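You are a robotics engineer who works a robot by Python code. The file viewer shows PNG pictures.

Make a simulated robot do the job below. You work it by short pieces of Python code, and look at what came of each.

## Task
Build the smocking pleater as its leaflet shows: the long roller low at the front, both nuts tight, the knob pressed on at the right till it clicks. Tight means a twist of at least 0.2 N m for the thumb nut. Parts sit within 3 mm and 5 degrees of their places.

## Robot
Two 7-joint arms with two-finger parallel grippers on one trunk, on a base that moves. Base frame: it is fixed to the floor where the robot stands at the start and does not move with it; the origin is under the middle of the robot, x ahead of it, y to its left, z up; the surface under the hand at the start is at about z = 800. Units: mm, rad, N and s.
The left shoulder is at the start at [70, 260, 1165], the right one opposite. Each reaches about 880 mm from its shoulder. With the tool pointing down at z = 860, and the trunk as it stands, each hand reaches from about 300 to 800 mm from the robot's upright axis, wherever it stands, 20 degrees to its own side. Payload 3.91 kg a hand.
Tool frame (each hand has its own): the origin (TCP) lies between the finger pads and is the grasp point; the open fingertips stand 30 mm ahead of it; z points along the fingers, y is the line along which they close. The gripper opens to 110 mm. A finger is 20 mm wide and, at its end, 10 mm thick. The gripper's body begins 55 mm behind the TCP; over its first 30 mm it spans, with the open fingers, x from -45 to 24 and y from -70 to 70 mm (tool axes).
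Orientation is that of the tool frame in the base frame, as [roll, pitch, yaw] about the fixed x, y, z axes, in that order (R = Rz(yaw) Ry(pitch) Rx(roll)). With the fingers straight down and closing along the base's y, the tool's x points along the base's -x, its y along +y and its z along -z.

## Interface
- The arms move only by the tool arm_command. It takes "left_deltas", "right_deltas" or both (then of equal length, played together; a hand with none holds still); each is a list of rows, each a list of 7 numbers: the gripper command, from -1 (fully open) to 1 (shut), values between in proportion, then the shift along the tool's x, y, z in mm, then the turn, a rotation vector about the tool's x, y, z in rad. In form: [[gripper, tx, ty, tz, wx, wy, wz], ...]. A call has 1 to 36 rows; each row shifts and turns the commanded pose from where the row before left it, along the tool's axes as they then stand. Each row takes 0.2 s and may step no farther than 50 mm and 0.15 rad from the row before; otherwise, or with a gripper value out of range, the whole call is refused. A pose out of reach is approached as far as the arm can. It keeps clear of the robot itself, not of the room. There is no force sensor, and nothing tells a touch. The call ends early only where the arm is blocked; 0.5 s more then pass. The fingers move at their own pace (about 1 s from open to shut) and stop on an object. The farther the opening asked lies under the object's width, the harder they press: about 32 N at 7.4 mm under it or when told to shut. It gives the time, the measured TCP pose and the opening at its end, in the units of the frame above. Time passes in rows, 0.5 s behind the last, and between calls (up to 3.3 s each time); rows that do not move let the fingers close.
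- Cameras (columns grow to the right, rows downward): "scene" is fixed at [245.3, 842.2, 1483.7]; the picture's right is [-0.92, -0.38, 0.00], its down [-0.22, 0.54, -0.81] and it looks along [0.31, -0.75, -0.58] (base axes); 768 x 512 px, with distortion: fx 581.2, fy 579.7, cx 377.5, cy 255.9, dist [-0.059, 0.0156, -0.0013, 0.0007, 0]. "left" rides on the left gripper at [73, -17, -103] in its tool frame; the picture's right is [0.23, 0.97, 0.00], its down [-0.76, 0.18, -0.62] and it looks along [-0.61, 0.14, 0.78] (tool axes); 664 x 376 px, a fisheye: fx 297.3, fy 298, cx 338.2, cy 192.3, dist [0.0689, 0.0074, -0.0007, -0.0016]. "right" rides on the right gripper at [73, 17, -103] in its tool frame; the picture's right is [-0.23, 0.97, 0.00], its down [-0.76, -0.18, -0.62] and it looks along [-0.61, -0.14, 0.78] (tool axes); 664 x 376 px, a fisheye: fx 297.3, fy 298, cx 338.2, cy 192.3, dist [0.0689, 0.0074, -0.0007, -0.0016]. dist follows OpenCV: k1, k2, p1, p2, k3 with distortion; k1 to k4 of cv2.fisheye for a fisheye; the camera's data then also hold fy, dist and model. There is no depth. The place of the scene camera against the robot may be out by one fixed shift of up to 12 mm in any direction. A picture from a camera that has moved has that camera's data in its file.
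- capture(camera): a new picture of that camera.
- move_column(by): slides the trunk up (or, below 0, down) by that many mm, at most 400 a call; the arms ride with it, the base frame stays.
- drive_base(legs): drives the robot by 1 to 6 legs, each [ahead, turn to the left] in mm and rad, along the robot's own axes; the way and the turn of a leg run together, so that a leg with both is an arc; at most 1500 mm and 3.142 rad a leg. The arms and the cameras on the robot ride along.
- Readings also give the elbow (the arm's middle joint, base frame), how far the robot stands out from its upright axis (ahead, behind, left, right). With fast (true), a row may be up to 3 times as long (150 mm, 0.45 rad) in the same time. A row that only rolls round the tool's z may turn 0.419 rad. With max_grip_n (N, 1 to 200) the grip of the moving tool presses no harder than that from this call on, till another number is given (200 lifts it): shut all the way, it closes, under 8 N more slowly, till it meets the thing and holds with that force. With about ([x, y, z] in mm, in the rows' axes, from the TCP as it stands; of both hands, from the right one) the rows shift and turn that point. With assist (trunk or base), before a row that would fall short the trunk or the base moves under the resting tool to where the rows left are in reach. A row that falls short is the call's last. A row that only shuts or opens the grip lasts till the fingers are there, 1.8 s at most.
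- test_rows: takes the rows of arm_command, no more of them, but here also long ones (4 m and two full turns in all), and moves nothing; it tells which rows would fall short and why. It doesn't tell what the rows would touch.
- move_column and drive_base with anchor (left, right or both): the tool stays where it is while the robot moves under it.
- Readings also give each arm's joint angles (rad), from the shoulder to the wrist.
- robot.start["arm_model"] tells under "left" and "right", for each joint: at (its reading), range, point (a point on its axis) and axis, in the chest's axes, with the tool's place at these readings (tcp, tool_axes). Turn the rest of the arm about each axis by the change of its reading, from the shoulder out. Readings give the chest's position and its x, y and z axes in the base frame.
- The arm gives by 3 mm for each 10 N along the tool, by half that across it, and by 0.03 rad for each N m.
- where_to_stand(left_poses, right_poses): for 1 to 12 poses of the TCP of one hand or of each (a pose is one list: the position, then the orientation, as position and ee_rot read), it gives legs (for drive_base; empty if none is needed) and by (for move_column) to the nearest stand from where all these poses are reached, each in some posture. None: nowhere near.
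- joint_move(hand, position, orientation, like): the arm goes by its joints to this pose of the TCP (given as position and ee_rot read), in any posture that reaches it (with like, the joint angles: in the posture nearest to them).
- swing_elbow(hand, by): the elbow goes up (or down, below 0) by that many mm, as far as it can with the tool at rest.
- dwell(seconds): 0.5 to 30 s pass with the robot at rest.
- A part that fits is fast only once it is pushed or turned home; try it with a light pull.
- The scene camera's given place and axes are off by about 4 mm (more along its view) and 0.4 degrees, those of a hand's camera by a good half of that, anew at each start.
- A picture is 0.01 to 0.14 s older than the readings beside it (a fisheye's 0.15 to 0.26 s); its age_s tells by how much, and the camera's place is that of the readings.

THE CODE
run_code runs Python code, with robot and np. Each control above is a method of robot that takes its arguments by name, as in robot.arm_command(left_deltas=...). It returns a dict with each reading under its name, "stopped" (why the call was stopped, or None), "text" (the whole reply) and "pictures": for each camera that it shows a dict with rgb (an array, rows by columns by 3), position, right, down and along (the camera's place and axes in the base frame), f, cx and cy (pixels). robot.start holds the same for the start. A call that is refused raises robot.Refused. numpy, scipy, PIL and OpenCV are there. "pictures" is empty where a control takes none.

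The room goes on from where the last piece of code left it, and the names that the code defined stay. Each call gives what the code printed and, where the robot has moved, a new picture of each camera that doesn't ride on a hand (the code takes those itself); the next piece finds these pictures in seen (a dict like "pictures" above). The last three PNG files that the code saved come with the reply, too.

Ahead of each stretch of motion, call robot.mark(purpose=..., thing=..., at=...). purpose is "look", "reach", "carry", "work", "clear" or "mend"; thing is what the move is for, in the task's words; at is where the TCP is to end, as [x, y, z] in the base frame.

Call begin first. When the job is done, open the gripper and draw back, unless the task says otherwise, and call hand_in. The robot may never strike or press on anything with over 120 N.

Request:
begin()

```text
The code runs in /workdir/runs/start0.
time_s: 0.0
left_position: [379.1, 76.4, 1086.1]
left_ee_rot: [3.14, -0.001, -3.14]
left_gripper_width: 110.1
left_joint angles: [2.393, 0.209, -1.902, 2.173, -0.974, 0.579, -2.705]
left_elbow: [333.7, 308.4, 1436.1]
right_position: [326.5, -207.2, 1174.8]
right_ee_rot: [3.138, 0.001, 3.141]
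right_gripper_width: 110.0
right_joint angles: [2.449, 0.627, -1.541, 2.358, -1.395, 0.881, -2.885]
right_elbow: [275.1, -458.6, 1415.5]
trunk travel left (down, up): [-675.0, 265.0]
robot x, y, heading: [-0.5, 0.3, 0.002]
stands out: [431.0, 284.0, 386.0, 522.0]
chest position: [0.1, 0.3, 1164.2]
chest axes: [[1.0, 0.0, -0.0001], [0.0, 1.0, 0.0001], [0.0001, -0.0001, 1.0]]
at 0 s; pictures: scene
```

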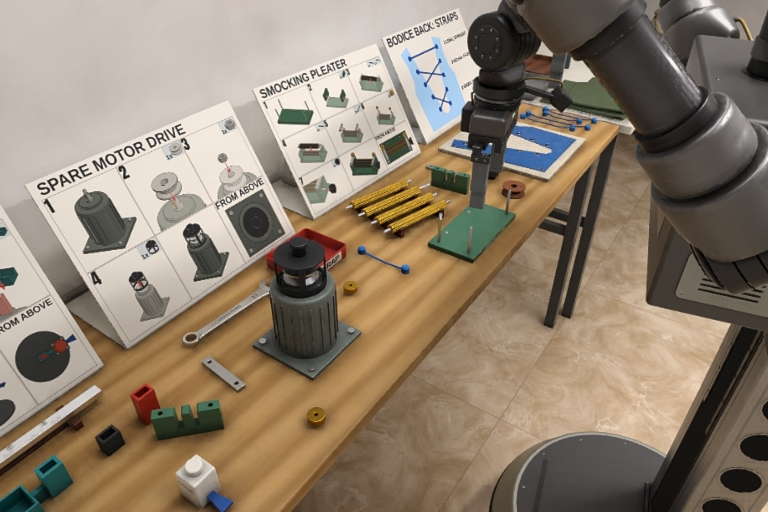

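```python
import numpy as np, cv2
from PIL import Image
print(robot.start.keys())
for k,v in robot.start.items():
    if k not in('pictures','text'): print(k, v)
for c in ['scene','left','right']:
    r=robot.capture(camera=c)
    p=r['pictures'][c]
    print(c,{k:v for k,v in p.items() if k!='rgb'})
    im=Image.fromarray(p['rgb'])
    im=im.resize((im.width*2,im.height*2),Image.LANCZOS)
    im.save(f'{c}0.png')
```

```text
dict_keys(['stopped', 'text', 'time_s', 'left_position', 'left_ee_rot', 'left_gripper_width', 'left_joint angles', 'left_elbow', 'right_position', 'right_ee_rot', 'right_gripper_width', 'right_joint angles', 'right_elbow', 'trunk travel left (down, up)', 'robot x, y, heading', 'stands out', 'chest position', 'chest axes', 'pictures', 'arm_model'])
stopped None
time_s 0.0
left_position [379.1, 76.4, 1086.1]
left_ee_rot [3.14, -0.001, -3.14]
left_gripper_width 110.1
left_joint angles [2.393, 0.209, -1.902, 2.173, -0.974, 0.579, -2.705]
left_elbow [333.7, 308.4, 1436.1]
right_position [326.5, -207.2, 1174.8]
right_ee_rot [3.138, 0.001, 3.141]
right_gripper_width 110.0
right_joint angles [2.449, 0.627, -1.541, 2.358, -1.395, 0.881, -2.885]
right_elbow [275.1, -458.6, 1415.5]
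trunk travel left (down, up) [-675.0, 265.0]
robot x, y, heading [-0.5, 0.3, 0.002]
stands out [431.0, 284.0, 386.0, 522.0]
chest position [0.1, 0.3, 1164.2]
chest axes [[1.0, 0.0, -0.0001], [0.0, 1.0, 0.0001], [0.0001, -0.0001, 1.0]]
arm_model {'left': {'at': [2.39372, 0.20892, -1.90328, 2.17224, -0.97372, 0.57893, -2.70561], 'range': [[-1.15192, 2.96706], [-0.40143, 2.56563], [-2.56563, 2.56563], [0.03491, 2.51327], [-1.46608, 1.46608], [-2.00713, 2.00713], [-3.00197, 3.00197]], 'point': [[69.8, 187.9, 0.1], [69.8, 260.2, 0.1], [145.4, 283.8, 81.5], [333.1, 310.1, 269.0], [340.6, 95.0, 176.9], [379.1, 77.1, 112.0], [379.1, 77.0, 57.0]], 'axis': [[0.0, -1.0, 0.0001], [-0.7332, 0.0001, 0.68], [-0.6652, -0.2074, -0.7173], [0.647, 0.3192, -0.6924], [-0.7593, 0.3522, -0.5472], [0.421, 0.907, -0.0004], [0.0001, 0.0004, 1.0]], 'slides': [False, False, False, False, False, False, False], 'tcp': [379.0, 77.0, -78.0], 'tool_axes': [[-1.0, -0.0013, 0.0001], [-0.0013, 1.0, -0.0004], [-0.0001, -0.0004, -1.0]]}, 'right': {'at': [2.4487, 0.6271, -1.54043, 2.35829, -1.39365, 0.88139, -2.88451], 'range': [[-1.15192, 2.96706], [-0.40143, 2.56563], [-2.56563, 2.56563], [0.03491, 2.51327], [-1.46608, 1.46608], [-2.00713, 2.00713], [-3.00197, 3.00197]], 'point': [[69.8, -187.7, 0.1], [69.8, -260.1, 0.1], [128.5, -326.7, 70.8], [276.4, -457.0, 250.5], [267.9, -223.0, 249.1], [325.9, -207.7, 199.9], [326.0, -207.5, 144.9]], 'axis': [[0.0, -1.0, 0.0001], [0.7695, -0.0001, -0.6386], [0.5171, -0.5867, 0.6232], [-0.7805, -0.0245, 0.6247], [0.6138, 0.1596, 0.7732], [-0.2542, 0.9671, 0.0022], [0.0017, 0.0028, -1.0]], 'slides': [False, False, False, False, False, False, False], 'tcp': [326.2, -207.1, 9.9], 'tool_axes': [[-1.0, 0.0, -0.0017], [0.0, 1.0, 0.0028], [0.0017, 0.0028, -1.0]]}}
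scene {'position': array([ 245.3,  842.2, 1483.7]), 'right': array([-0.9238, -0.3829,  0.    ]), 'down': array([-0.2239,  0.5401, -0.8113]), 'along': array([ 0.3106, -0.7495, -0.5846]), 'f': 581.2, 'cx': 377.5, 'cy': 255.9, 'fy': 579.7, 'dist': array([-0.059 ,  0.0156, -0.0013,  0.0007,  0.    ]), 'model': 'radial', 'age_s': 0.093}
left {'position': array([ 305.1,   59.2, 1190.4]), 'right': array([-0.2285,  0.9735, -0.0011]), 'down': array([0.7623, 0.1796, 0.6218]), 'along': array([ 0.6055,  0.1413, -0.7832]), 'f': 297.3, 'cx': 338.2, 'cy': 192.3, 'fy': 298.0, 'dist': array([ 0.0689,  0.0074, -0.0007, -0.0016]), 'model': 'fisheye', 'age_s': 0.188}
right {'position': array([ 254.3, -189.7, 1277. ]), 'right': array([0.227 , 0.9739, 0.0034]), 'down': array([ 0.761 , -0.1795,  0.6234]), 'along': array([ 0.6078, -0.139 , -0.7819]), 'f': 297.3, 'cx': 338.2, 'cy': 192.3, 'fy': 298.0, 'dist': array([ 0.0689,  0.0074, -0.0007, -0.0016]), 'model': 'fisheye', 'age_s': 0.201}
at 0 s; pictures: scene0.png, left0.png, right0.png
```

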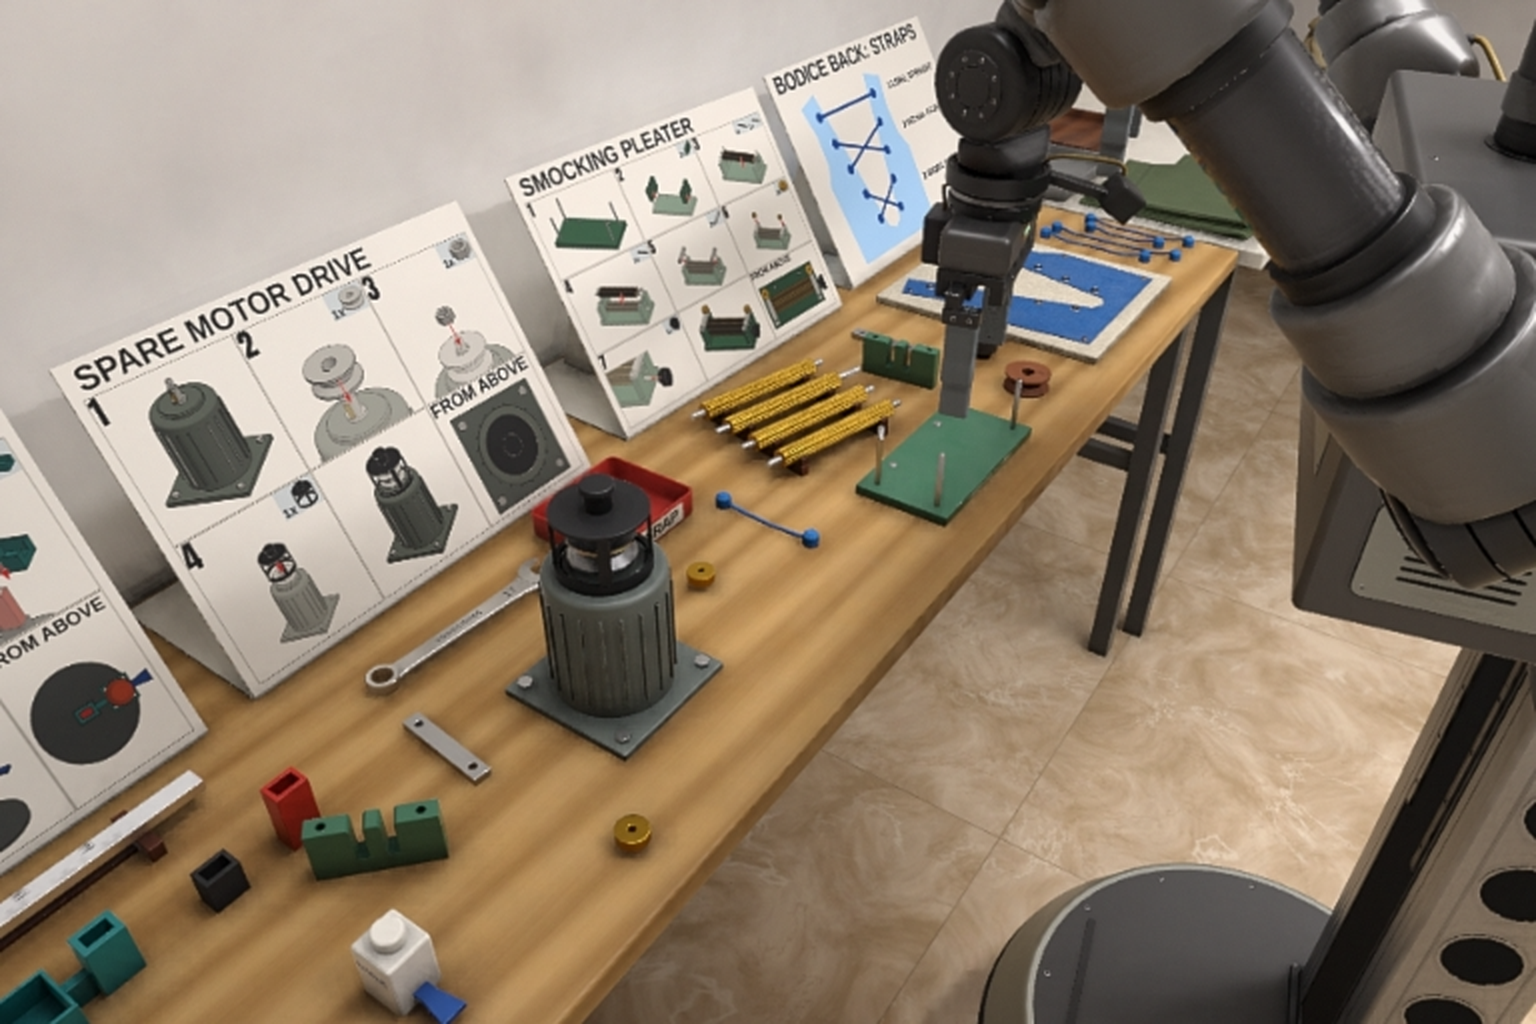

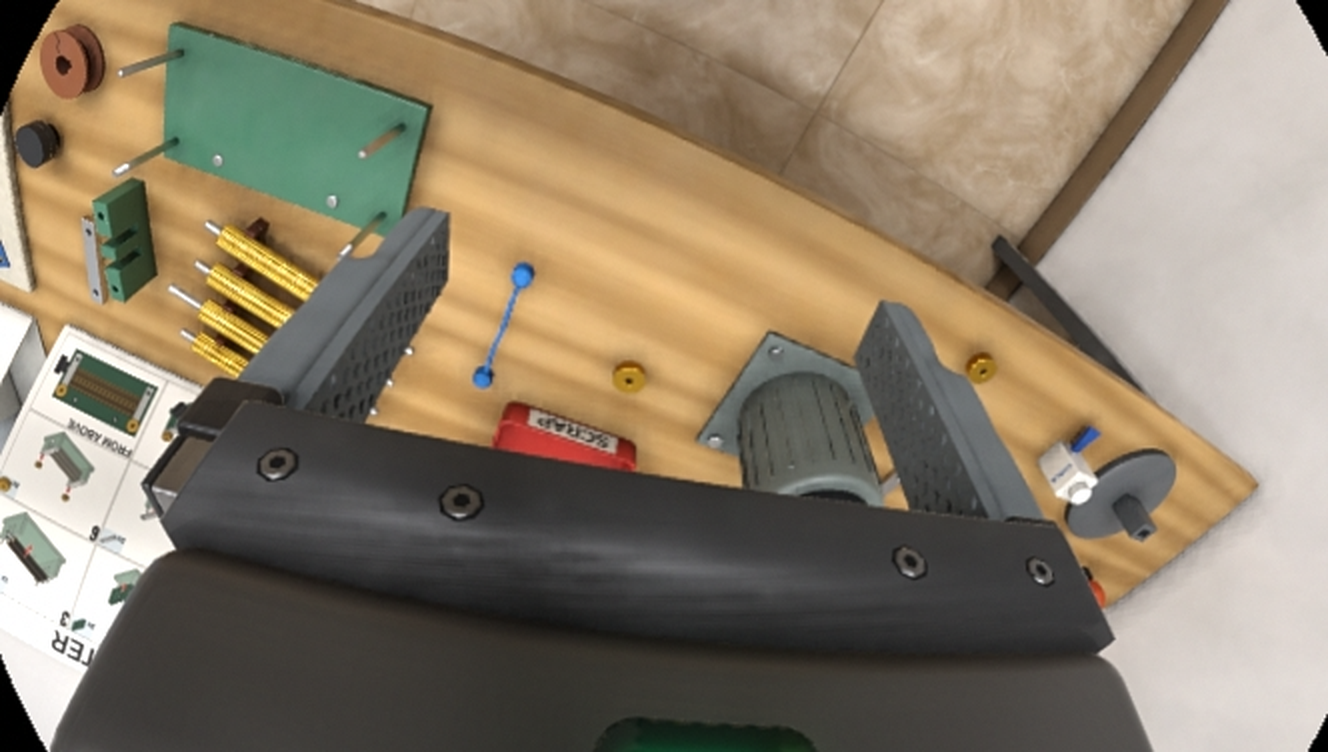

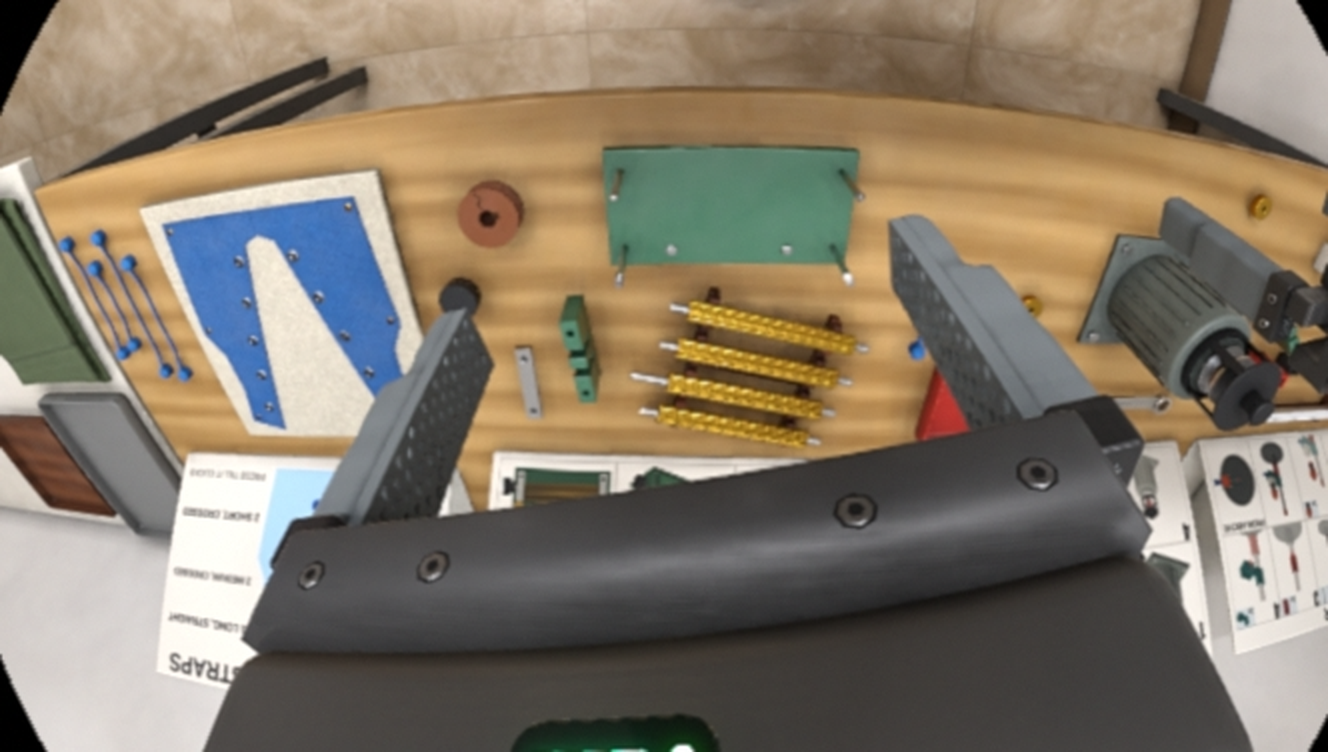

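```python
P0={c:robot.capture(camera=c)['pictures'][c] for c in ['scene','left','right']}
def crop(p,box,s,name,rot=False):
    im=Image.fromarray(p['rgb']).crop(box)
    im=im.resize((im.width*s,im.height*s),Image.BICUBIC)
    if rot: im=im.rotate(180)
    im.save(name)
# avg multiple captures
def avgcap(c,n=6):
    ps=[robot.capture(camera=c)['pictures'][c] for i in range(n)]
    p=dict(ps[-1]); p['rgb']=np.clip(np.mean([q['rgb'].astype(float) for q in ps],0)+.5,0,255).astype(np.uint8)
    return p
S0=avgcap('scene')
crop(S0,(245,35,430,225),7,'a.png')
crop(S0,(330,140,550,280),6,'b.png')
L0=avgcap('left');R0=avgcap('right')
crop(L0,(0,150,120,340),7,'c.png',True)
```

```text
at 0 s; pictures: a.png, b.png, c.png
```

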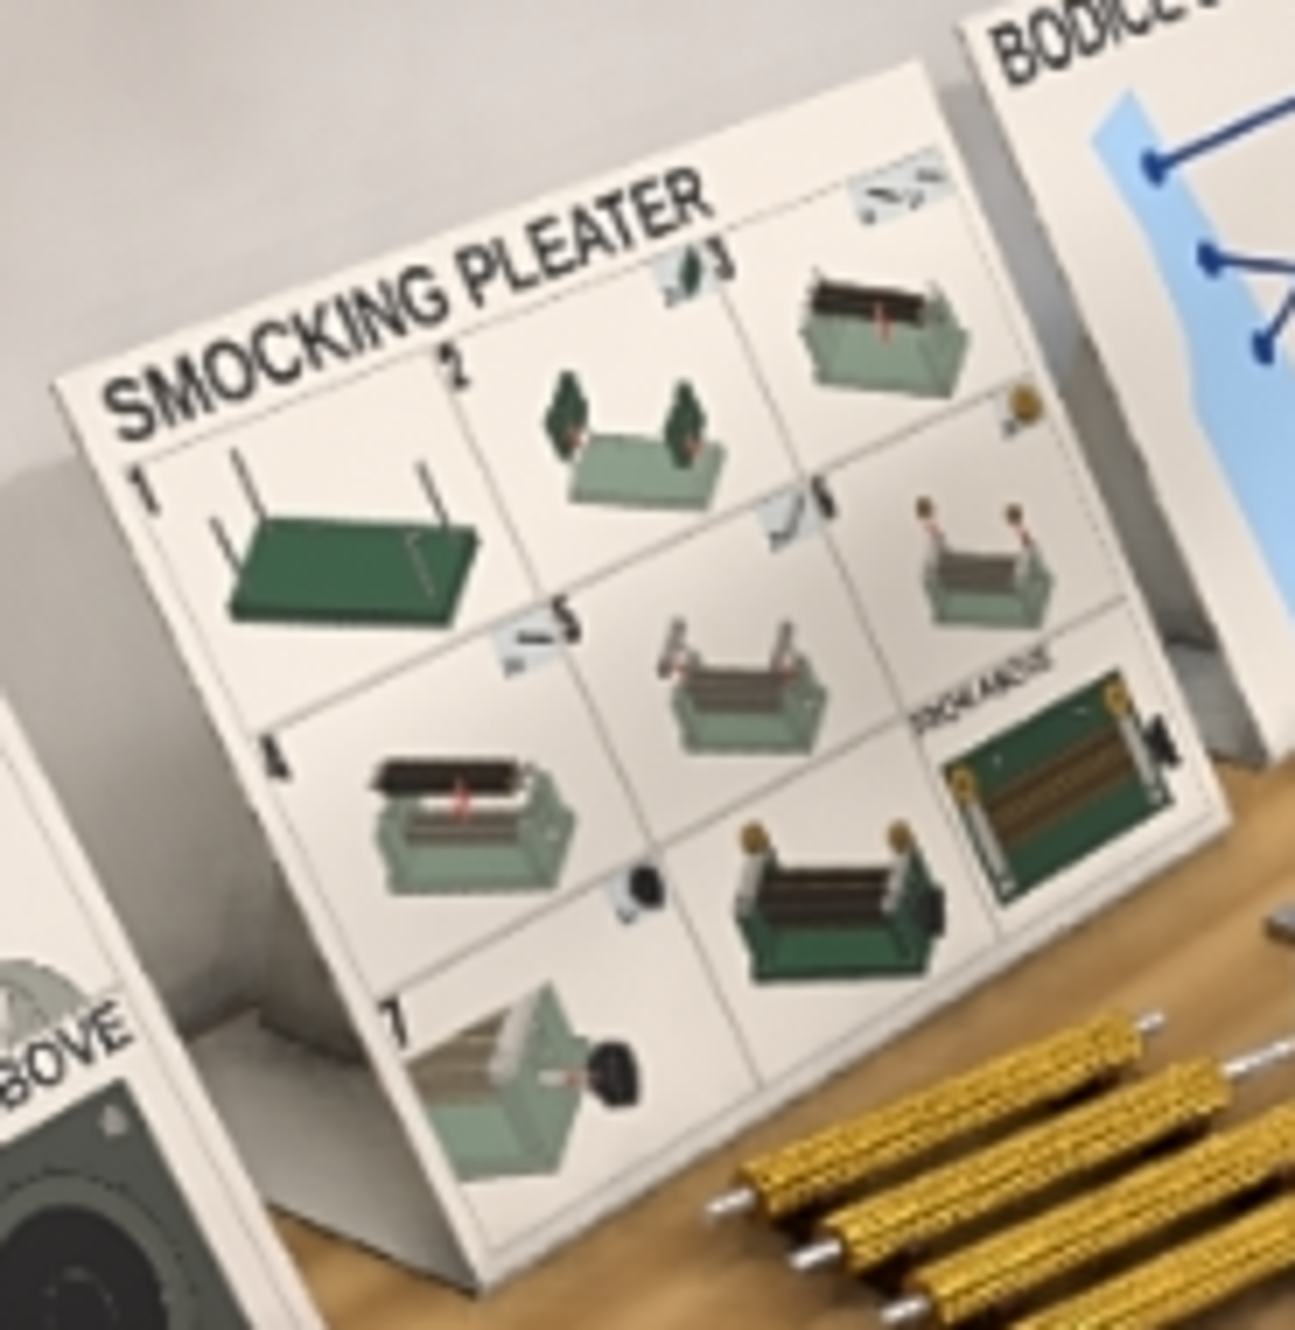

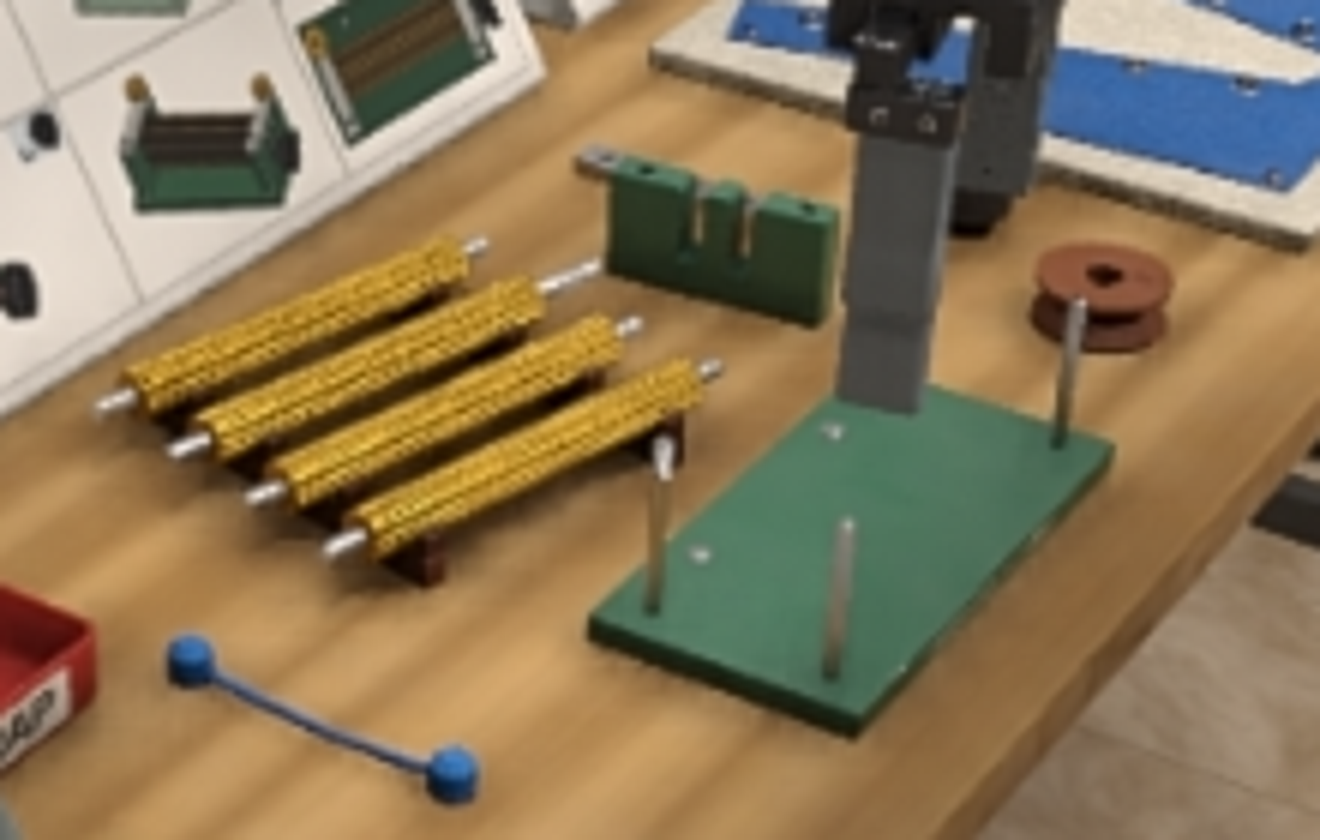

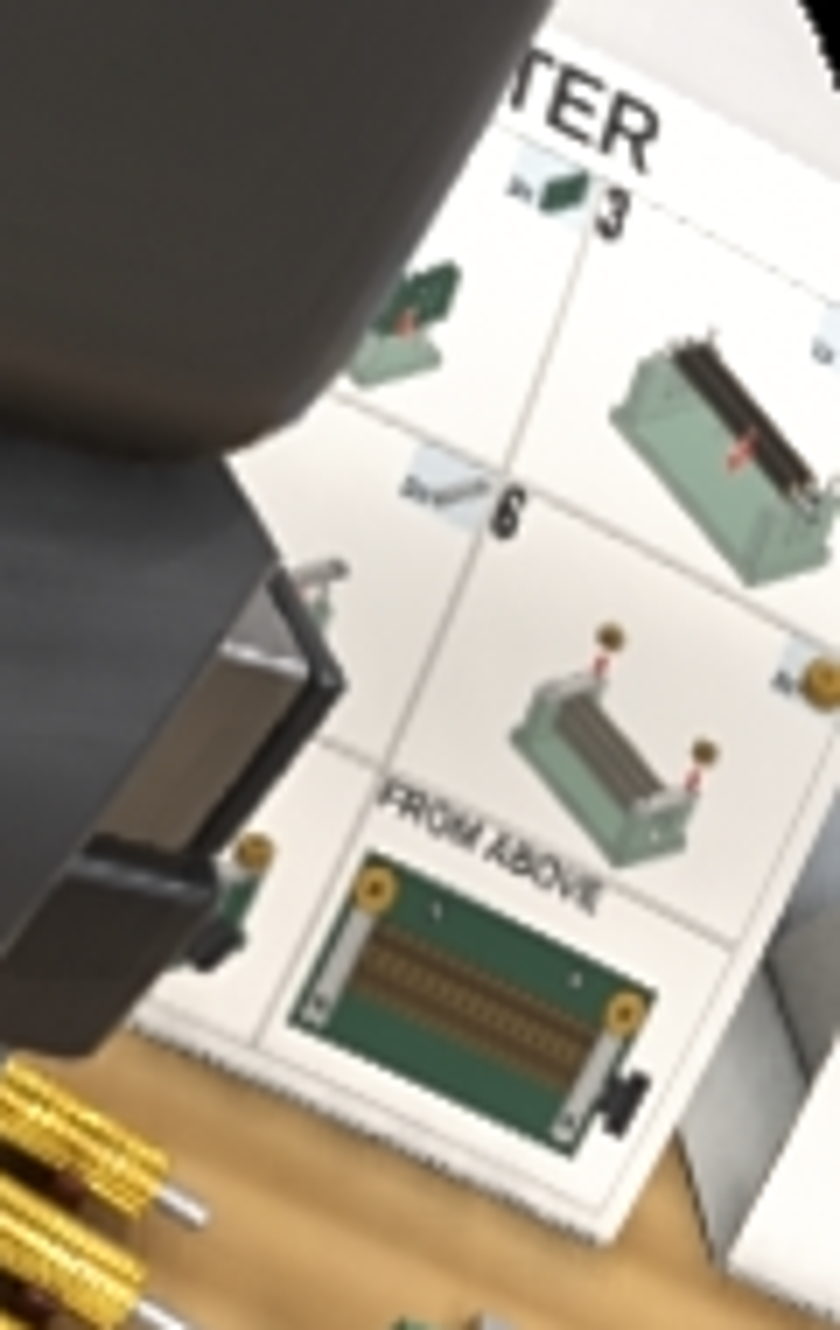

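```python
from scipy.spatial.transform import Rotation as Rot
from scipy.optimize import least_squares
from PIL import ImageDraw
def Kmat(p): return np.array([[p['f'],0,p['cx']],[0,p['fy'],p['cy']],[0,0,1.]])
def Rcam(p):
    R=np.array([p['right'],p['down'],p['along']],float).T
    u,s,vt=np.linalg.svd(R); return u@vt
def ray(p,uv):
    uv=np.array(uv,float).reshape(-1,1,2)
    if p['model']=='fisheye':
        x=(uv[:,0,0]-p['cx'])/p['f']; y=(uv[:,0,1]-p['cy'])/p['fy']
        rd=np.hypot(x,y); th=rd.copy(); k=p['dist']
        for i in range(20):
            f=th*(1+k[0]*th**2+k[1]*th**4+k[2]*th**6+k[3]*th**8)-rd
            df=1+3*k[0]*th**2+5*k[1]*th**4+7*k[2]*th**6+9*k[3]*th**8
            th-=f/df
        s=np.sin(th)/np.maximum(rd,1e-9)
        d=np.stack([x*s,y*s,np.cos(th)],1)
    else:
        n=cv2.undistortPoints(uv,Kmat(p),np.array(p['dist'],float))[:,0]
        d=np.c_[n,np.ones(len(n))]; d/=np.linalg.norm(d,axis=1)[:,None]
    return (d@Rcam(p).T)
def proj(p,X):
    X=np.array(X,float).reshape(-1,3)
    c=(X-p['position'])@Rcam(p)
    if p['model']=='fisheye':
        r=np.hypot(c[:,0],c[:,1]); th=np.arctan2(r,c[:,2]); k=p['dist']
        td=th*(1+k[0]*th**2+k[1]*th**4+k[2]*th**6+k[3]*th**8)
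        s=td/np.maximum(r,1e-9)
        return np.stack([p['cx']+p['f']*c[:,0]*s,p['cy']+p['fy']*c[:,1]*s],1)
    else:
        uv,_=cv2.projectPoints(c.reshape(-1,1,3),np.zeros(3),np.zeros(3),Kmat(p),np.array(p['dist'],float))
        return uv[:,0]
def onz(p,uv,z):
    d=ray(p,uv); t=(z-p['position'][2])/d[:,2]
    return (p['position']+d*t[:,None]).squeeze()
def tri(obs):
    A=np.zeros((3,3));b=np.zeros(3)
    for p,uv in obs:
        d=ray(p,uv)[0]; M=np.eye(3)-np.outer(d,d); A+=M; b+=M@p['position']
    X=np.linalg.solve(A,b)
    return X,[np.round(proj(p,X)[0]-uv,1) for p,uv in obs]
def zoom(p,box,s,name,pts=None,step=10,lines=None):
    x0,y0,x1,y1=box
    im=Image.fromarray(p['rgb']).crop(box).resize(((x1-x0)*s,(y1-y0)*s),Image.BICUBIC)
    d=ImageDraw.Draw(im)
    f=lambda u,v:((u-x0+.5)*s,(v-y0+.5)*s)
    for x in range((x0//step+1)*step,x1,step):
        d.line([f(x,y0-.5),(f(x,y0)[0],8)],fill=(255,0,255)); d.text((f(x,y0)[0]+2,8),str(x),fill=(255,0,255))
    for y in range((y0//step+1)*step,y1,step):
        d.line([f(x0-.5,y),(8,f(x0,y)[1])],fill=(255,0,255)); d.text((10,f(x0,y)[1]-5),str(y),fill=(255,0,255))
    if pts is not None:
        for u,v in pts:
            a,b=f(u,v); d.line([(a-5,b),(a+5,b)],fill=(255,0,0)); d.line([(a,b-5),(a,b+5)],fill=(255,0,0))
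    if lines is not None:
        for L in lines: d.line([f(*q) for q in L],fill=(255,0,0))
    im.save(name)
def unz(box,s,xy): return np.array(xy,float)/s-.5+np.array(box[:2])
def rectify(p,z,xr,yr,s,name,pts=None,step=10,lines=None):
    # top view: up=+x, left=+y
    xs=np.arange(xr[1],xr[0],-1/s)-.5/s; ys=np.arange(yr[1],yr[0],-1/s)-.5/s
    Y,X=np.meshgrid(ys,xs)
    uv=proj(p,np.c_[X.ravel(),Y.ravel(),np.full(X.size,z)]).astype(np.float32)
    out=cv2.remap(p['rgb'],uv[:,0].reshape(X.shape),uv[:,1].reshape(X.shape),cv2.INTER_CUBIC)
    im=Image.fromarray(out); d=ImageDraw.Draw(im)
    f=lambda x,y:((yr[1]-y)*s,(xr[1]-x)*s)
    for x in range(int(xr[0]//step+1)*step,int(xr[1]),step):
        d.line([f(x,yr[1]),(8,f(x,0)[1])],fill=(255,0,255)); d.text((10,f(x,0)[1]-5),str(x),fill=(255,0,255))
    for y in range(int(yr[0]//step+1)*step,int(yr[1]),step):
        d.line([f(xr[1],y),(f(0,y)[0],8)],fill=(255,0,255)); d.text((f(0,y)[0]+2,8),str(y),fill=(255,0,255))
    if pts is not None:
        for q in pts:
            a,b=f(q[0],q[1]); d.line([(a-5,b),(a+5,b)],fill=(255,0,0)); d.line([(a,b-5),(a,b+5)],fill=(255,0,0))
    if lines is not None:
        for L in lines: d.line([f(q[0],q[1]) for q in L],fill=(255,0,0))
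    if name: im.save(name)
    return im
zoom(R0,(210,60,450,230),6,'a.png')
zoom(L0,(0,0,230,200),6,'b.png')
zoom(S0,(130,340,340,450),7,'c.png')
```

```text
at 0 s; pictures: a.png, b.png, c.png
```

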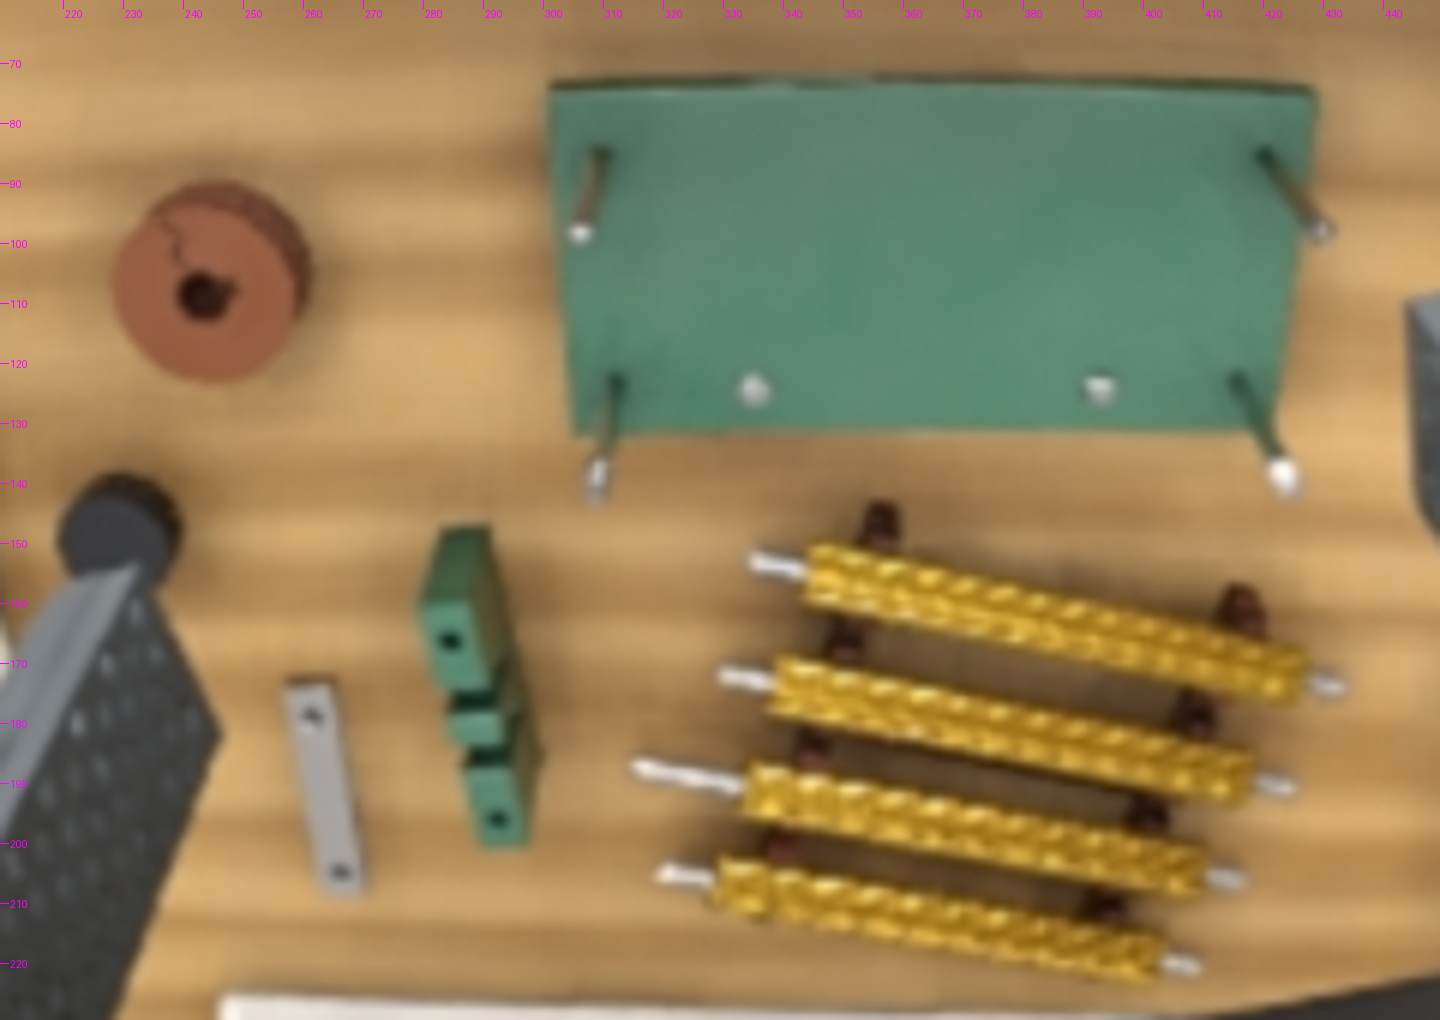

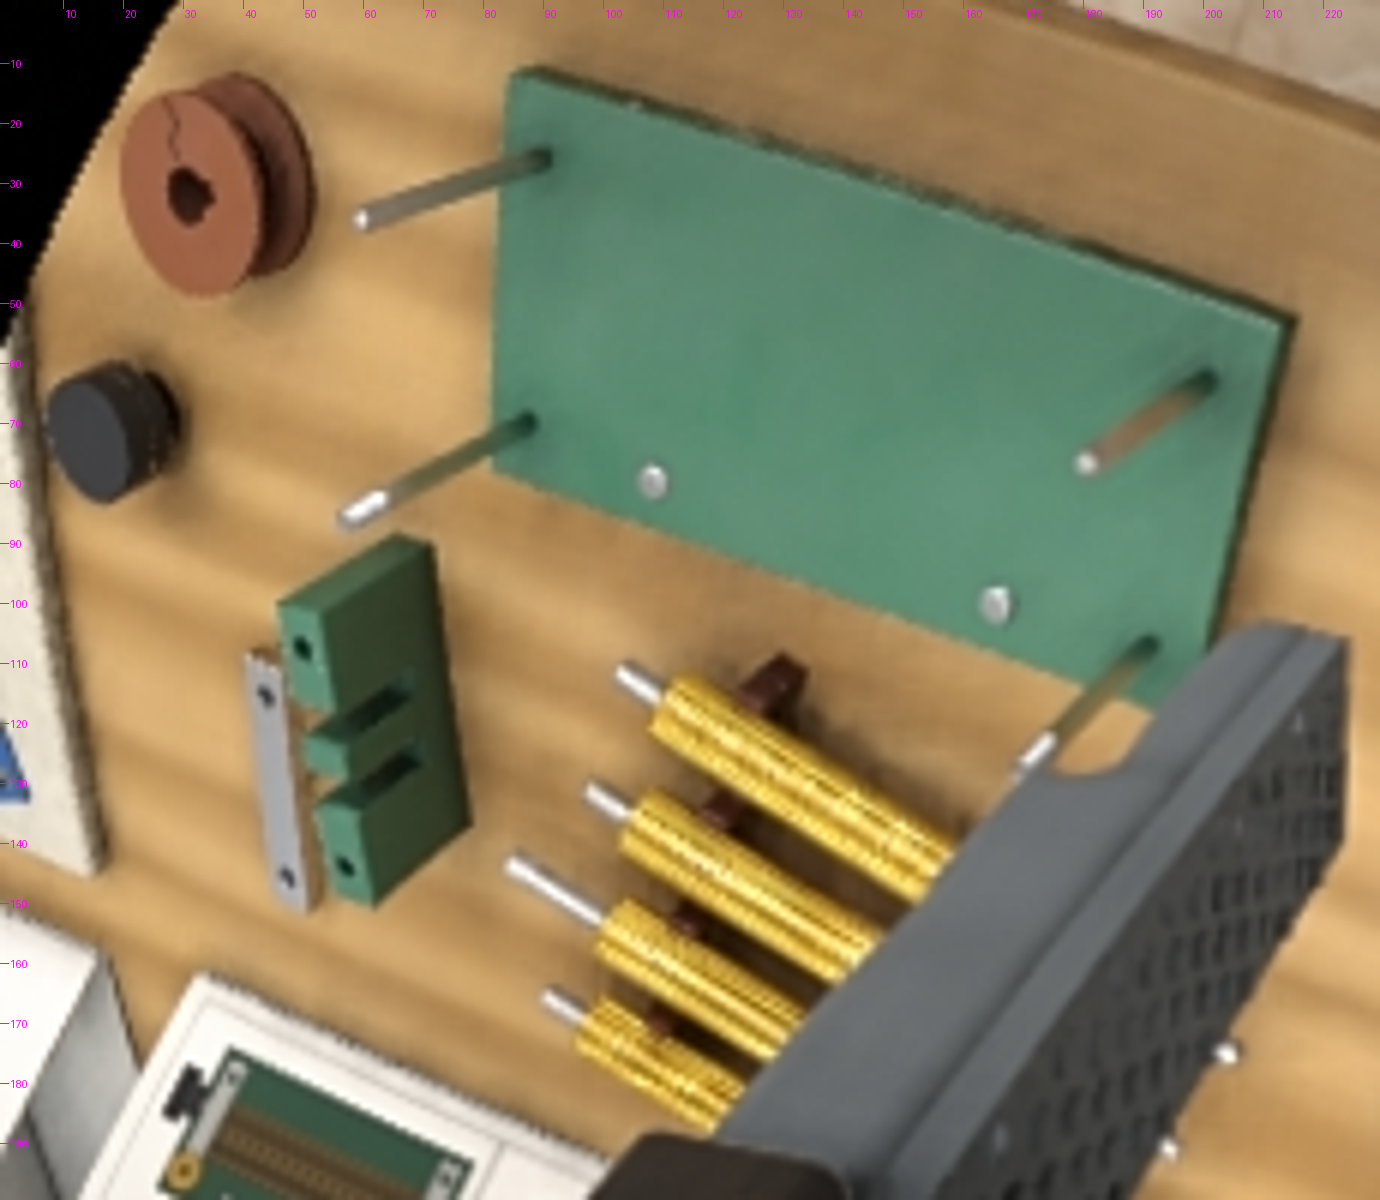

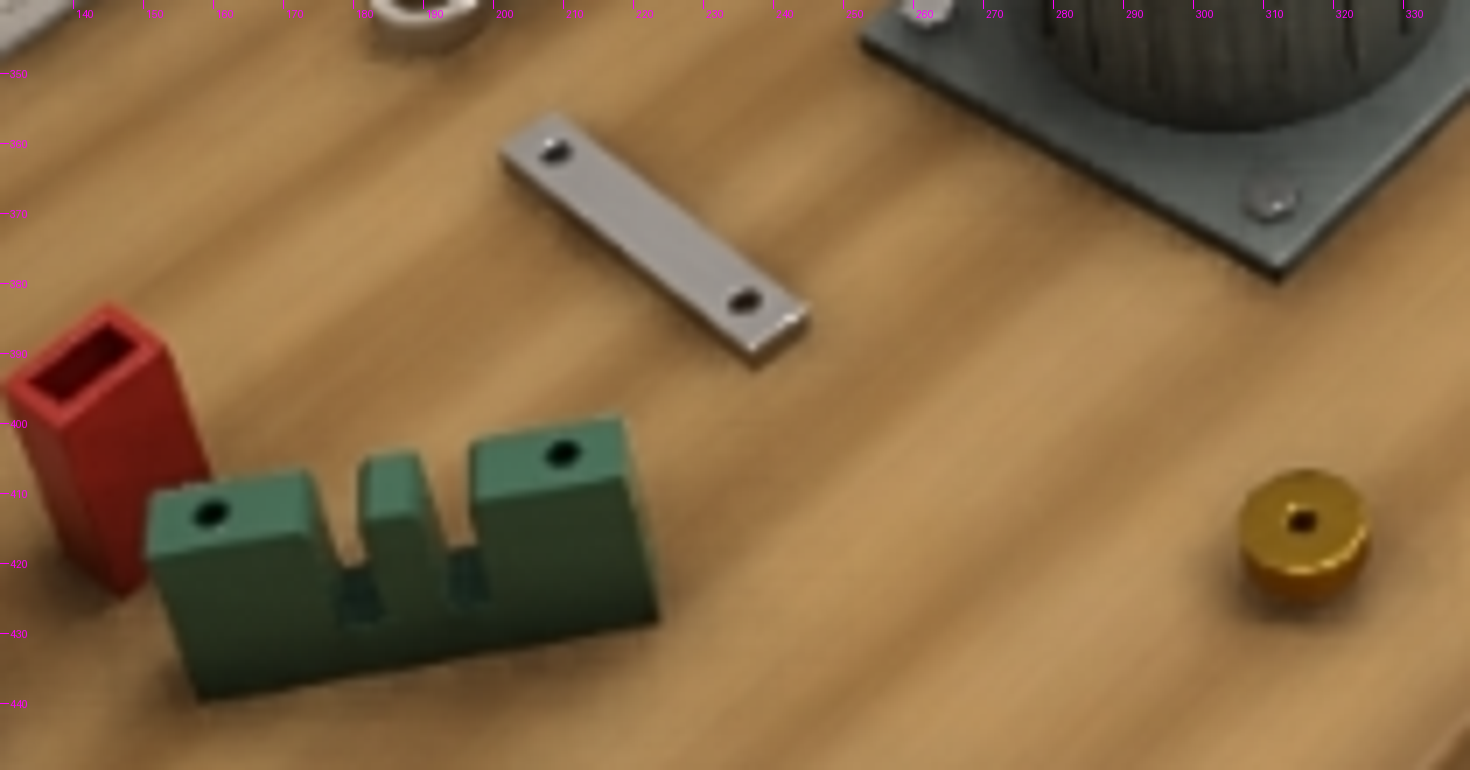

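```python
bR=(210,60,450,230); bL=(0,0,230,200); bS=(330,140,550,280)
r=lambda x,y:(R0,unz(bR,6,(x,y))); l=lambda x,y:(L0,unz(bL,6,(x,y))); s=lambda x,y:(S0,unz(bS,6,(x,y)))
F={
'pinFR_top':[r(580,232),l(362,218),s(1080,302)],
'pinFR_bot':[r(602,153),l(543,158),s(1060,443)],
'pinBR_top':[r(595,492),l(345,519)],
'pinBR_bot':[r(617,380),l(528,423)],
'pinFL_top':[r(1322,230),l(1087,463),s(848,522)],
'pinFL_bot':[r(1264,155),l(1207,380),s(831,675)],
'pinBL_top':[r(1288,483),l(1025,768),s(665,441)],
'pinBL_bot':[r(1236,380),l(1150,644),s(653,609)],
'screwR':[r(755,390),l(653,482),s(833,431)],
'screwL':[r(1100,388),l(997,604),s(699,553)],
'cheekA_hF':[r(450,640),l(302,648),s(811,208)],
'cheekA_hB':[r(497,819),l(345,865),s(647,170)],
'keepA_hF':[r(313,715),l(266,694)],
'keepA_hB':[r(341,873),l(287,877),s(604,158)],
'pulley':[r(204,296),l(189,194),s(1105,273)],
'knobtop':[r(115,548),l(88,443)],
'r1R':[r(752,562),l(620,672),s(720,367)],
'r2R':[r(722,676),l(590,790),s(640,323)],
'r3R':[r(632,767),l(510,863),s(600,266)],
'r4R':[r(658,874),l(546,995),s(487,243)],
'r1L':[r(1345,688),s(328,548)],
'r2L':[r(1294,788),s(248,497)],
'r3L':[r(1245,881),s(170,453),l(1228,1055)],
'r4L':[r(1200,966),s(98,408),l(1170,1150)],
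}
for k,o in F.items():
    X,e=tri(o); 
    o2=[q for q in o if q[0] is not S0]
    print(k,np.round(X,1),e, np.round(tri(o2)[0],1) if len(o2)>1 else '')
bC=(130,340,340,450)
c=lambda x,y:unz(bC,7,(x,y))
print('cheekB holes',onz(S0,[c(212,514),c(563,454)],845))
print('keepB',onz(S0,[c(556,152),c(745,300)],805))
print('nut',onz(S0,[c(1302,521),(350.3,285.5)],812))
```

```text
pinFR_top [ 393.5 -267.8  876.1] [array([-0.3,  2.1]), array([2. , 3.5]), array([3.4, 0.6])] [ 388.3 -265.4  881.2]
pinFR_bot [ 393.2 -267.1  817.9] [array([-0.3,  1.8]), array([1.6, 3. ]), array([3.2, 0.5])] [ 388.2 -264.8  823.5]
pinBR_top [ 452.8 -279.8  887.2] [array([-0. , -0.2]), array([-0. ,  0.2])] [ 452.8 -279.8  887.2]
pinBR_bot [ 452.6 -278.6  824. ] [array([-0. , -0.1]), array([-0. ,  0.1])] [ 452.6 -278.6  824. ]
pinFL_top [431.5 -94.5 875.2] [array([-0.7,  2.5]), array([1.4, 3.9]), array([3.8, 1.4])] [425.7 -94.2 879.3]
pinFL_bot [431.8 -94.5 815.4] [array([-0.7,  1.8]), array([1.3, 3.6]), array([3.5, 1.1])] [426.  -94.2 821.1]
pinBL_top [ 498.  -109.5  879.9] [array([-0.8,  2.8]), array([1.3, 3.5]), array([3.6, 2.1])] [ 490.9 -108.8  883.8]
pinBL_bot [ 498.4 -109.   814.4] [array([-0.8,  1.7]), array([1.2, 3.3]), array([3.2, 1.5])] [ 491.4 -108.4  820.4]
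screwR [ 472.2 -245.1  815.7] [array([-0.7,  2.1]), array([1.9, 2.8]), array([3.2, 1. ])] [ 465.1 -242.2  822.8]
screwL [ 493.7 -148.8  814.4] [array([-0.9,  2.1]), array([1.7, 3.2]), array([3.4, 1.3])] [ 485.9 -147.4  821.6]
cheekA_hF [ 512.  -345.5  850.3] [array([-0.7,  2. ]), array([1.9, 2.5]), array([2.8, 1. ])] [ 504.1 -340.4  857.2]
cheekA_hB [ 581.1 -355.3  847.8] [array([-1.1,  2.1]), array([2.3, 2.4]), array([2.8, 1.2])] [ 569.8 -348.3  856.9]
keepA_hF [ 543.4 -407.3  819.3] [array([0., 0.]), array([ 0., -0.])] [ 543.4 -407.3  819.3]
keepA_hB [ 622.2 -433.8  808. ] [array([-1.1,  2. ]), array([2.3, 2.3]), array([2.8, 1.2])] [ 608.2 -423.2  819.7]
pulley [ 401.1 -382.8  827.1] [array([0., 2.]), array([1.3, 3. ]), array([3.3, 0.8])] [ 395.8 -379.4  831.8]
knobtop [ 460.8 -434.7  837.7] [array([0. , 0.2]), array([ 0. , -0.2])] [ 460.8 -434.7  837.7]
r1R [ 521.1 -258.   824.9] [array([-0.9,  1.5]), array([1.8, 2.6]), array([2.6, 0.9])] [ 513.6 -254.7  832.1]
r2R [ 558.5 -276.7  825.3] [array([-0.9,  1.5]), array([1.7, 2.5]), array([2.5, 1.1])] [ 550.  -272.8  832.6]
r3R [ 586.9 -313.7  825. ] [array([-0.9,  1.6]), array([1.7, 2. ]), array([2.3, 1.1])] [ 577.8 -308.9  832.6]
r4R [ 635.8 -318.6  821.7] [array([-0.8,  1.7]), array([1.3, 1.9]), array([2.1, 1.4])] [ 626.6 -314.1  827.9]
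r1L [610.  -82.8 826.2] [array([0.2, 2.7]), array([1.8, 1.8])] 
r2L [ 647.6 -101.4  826.4] [array([0.2, 2.7]), array([1.7, 1.9])] 
r3L [ 669.5 -115.1  811.3] [array([ 0.8, -8.1]), array([7.8, 9.9]), array([-8.9, 23.1])] [ 664.3 -114.   797. ]
r4L [ 709.2 -135.4  810.1] [array([-0. , -7.3]), array([6.9, 9.5]), array([-7.4, 20.8])] [ 703.5 -134.2  797.8]
cheekB holes [[719.79439083 481.90930659 845.        ]
 [664.67027056 441.7464078  845.        ]]
keepB [[744.80863054 343.7229112  805.        ]
 [679.48063164 364.72880312 805.        ]]
nut [[535.21071406 376.02100797 812.        ]
 [612.68960365  86.95027045 812.        ]]
at 0 s; pictures: none, as the robot has not moved
```

```python
cs=unz((245,35),7,[(52,382),(922,60),(1230,822),(482,1292)])
bl=onz(S0,cs[3],806); br=onz(S0,cs[2],806)
ex=(br-bl); W=np.linalg.norm(ex); ex/=W
def f(a):
    n=np.cross([0,0,1.],ex); up=np.cos(a[0])*np.array([0,0,1.])+np.sin(a[0])*n
    return (proj(S0,[bl+up*a[1],br+up*a[1]])-cs[:2]).ravel()
a=least_squares(f,[0.3,200]); print(bl,br,W,a.x,a.fun)
n=np.cross([0,0,1.],ex); up=np.cos(a.x[0])*np.array([0,0,1.])+np.sin(a.x[0])*n; H=a.x[1]
print('top',bl+up*H,br+up*H)
def leaf(p,name,sc=4,pad=15):
    U,V=np.meshgrid(np.arange(-pad,W+pad,1/sc),np.arange(H+pad,-pad,-1/sc))
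    X=bl+U.reshape(-1,1)*ex+V.reshape(-1,1)*up
    uv=proj(p,X).astype(np.float32)
    Image.fromarray(cv2.remap(p['rgb'],uv[:,0].reshape(U.shape),uv[:,1].reshape(U.shape),cv2.INTER_LANCZOS4)).save(name)
leaf(S0,'a.png'); leaf(L0,'b.png')
def T_of(pos,rpy):
    T=np.eye(4); T[:3,:3]=Rot.from_euler('xyz',rpy).as_matrix(); T[:3,3]=pos; return T
for h,p in (('left',L0),('right',R0)):
    T=T_of(robot.start[h+'_position'],robot.start[h+'_ee_rot'])
    print(h,T[:3,:3].T@(p['position']-T[:3,3]), (T[:3,:3].T@Rcam(p)).T.round(4))
T=T_of(robot.start['right_position'],robot.start['right_ee_rot'])
def tf(T,X): return np.array(X,float)@T[:3,:3].T+T[:3,3]
lines=[]
for sg in (1,-1):
    for y in (55,65):
        lines.append(proj(R0,tf(T,[[10,sg*y,z] for z in np.linspace(-30,30,8)]+[[-10,sg*y,z] for z in np.linspace(30,-30,8)])))
zoom(R0,(130,80,580,290),3,'c.png',lines=lines)
```

```text
[ 788.04731537 -100.51211293  806.        ] [ 682.01905792 -508.27248629  806.        ] 421.3199656503932 [  0.51564968 300.08147022] [ 0.3805423   0.0999548  -0.39791825 -0.17253552]
top [ 931.25532089 -137.74990324 1067.06264171] [ 825.22706344 -545.51027659 1067.06264171]
left [  74.13156275  -16.91610449 -104.25299427] [[ 0.227   0.9739  0.0028]
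 [-0.762   0.1794 -0.6223]
 [-0.6065  0.1391  0.7828]]
right [  72.10812267   17.82452233 -102.20878166] [[-2.264e-01  9.740e-01  4.000e-04]
 [-7.617e-01 -1.768e-01 -6.233e-01]
 [-6.071e-01 -1.414e-01  7.820e-01]]
at 0 s; pictures: a.png, b.png, c.png
```

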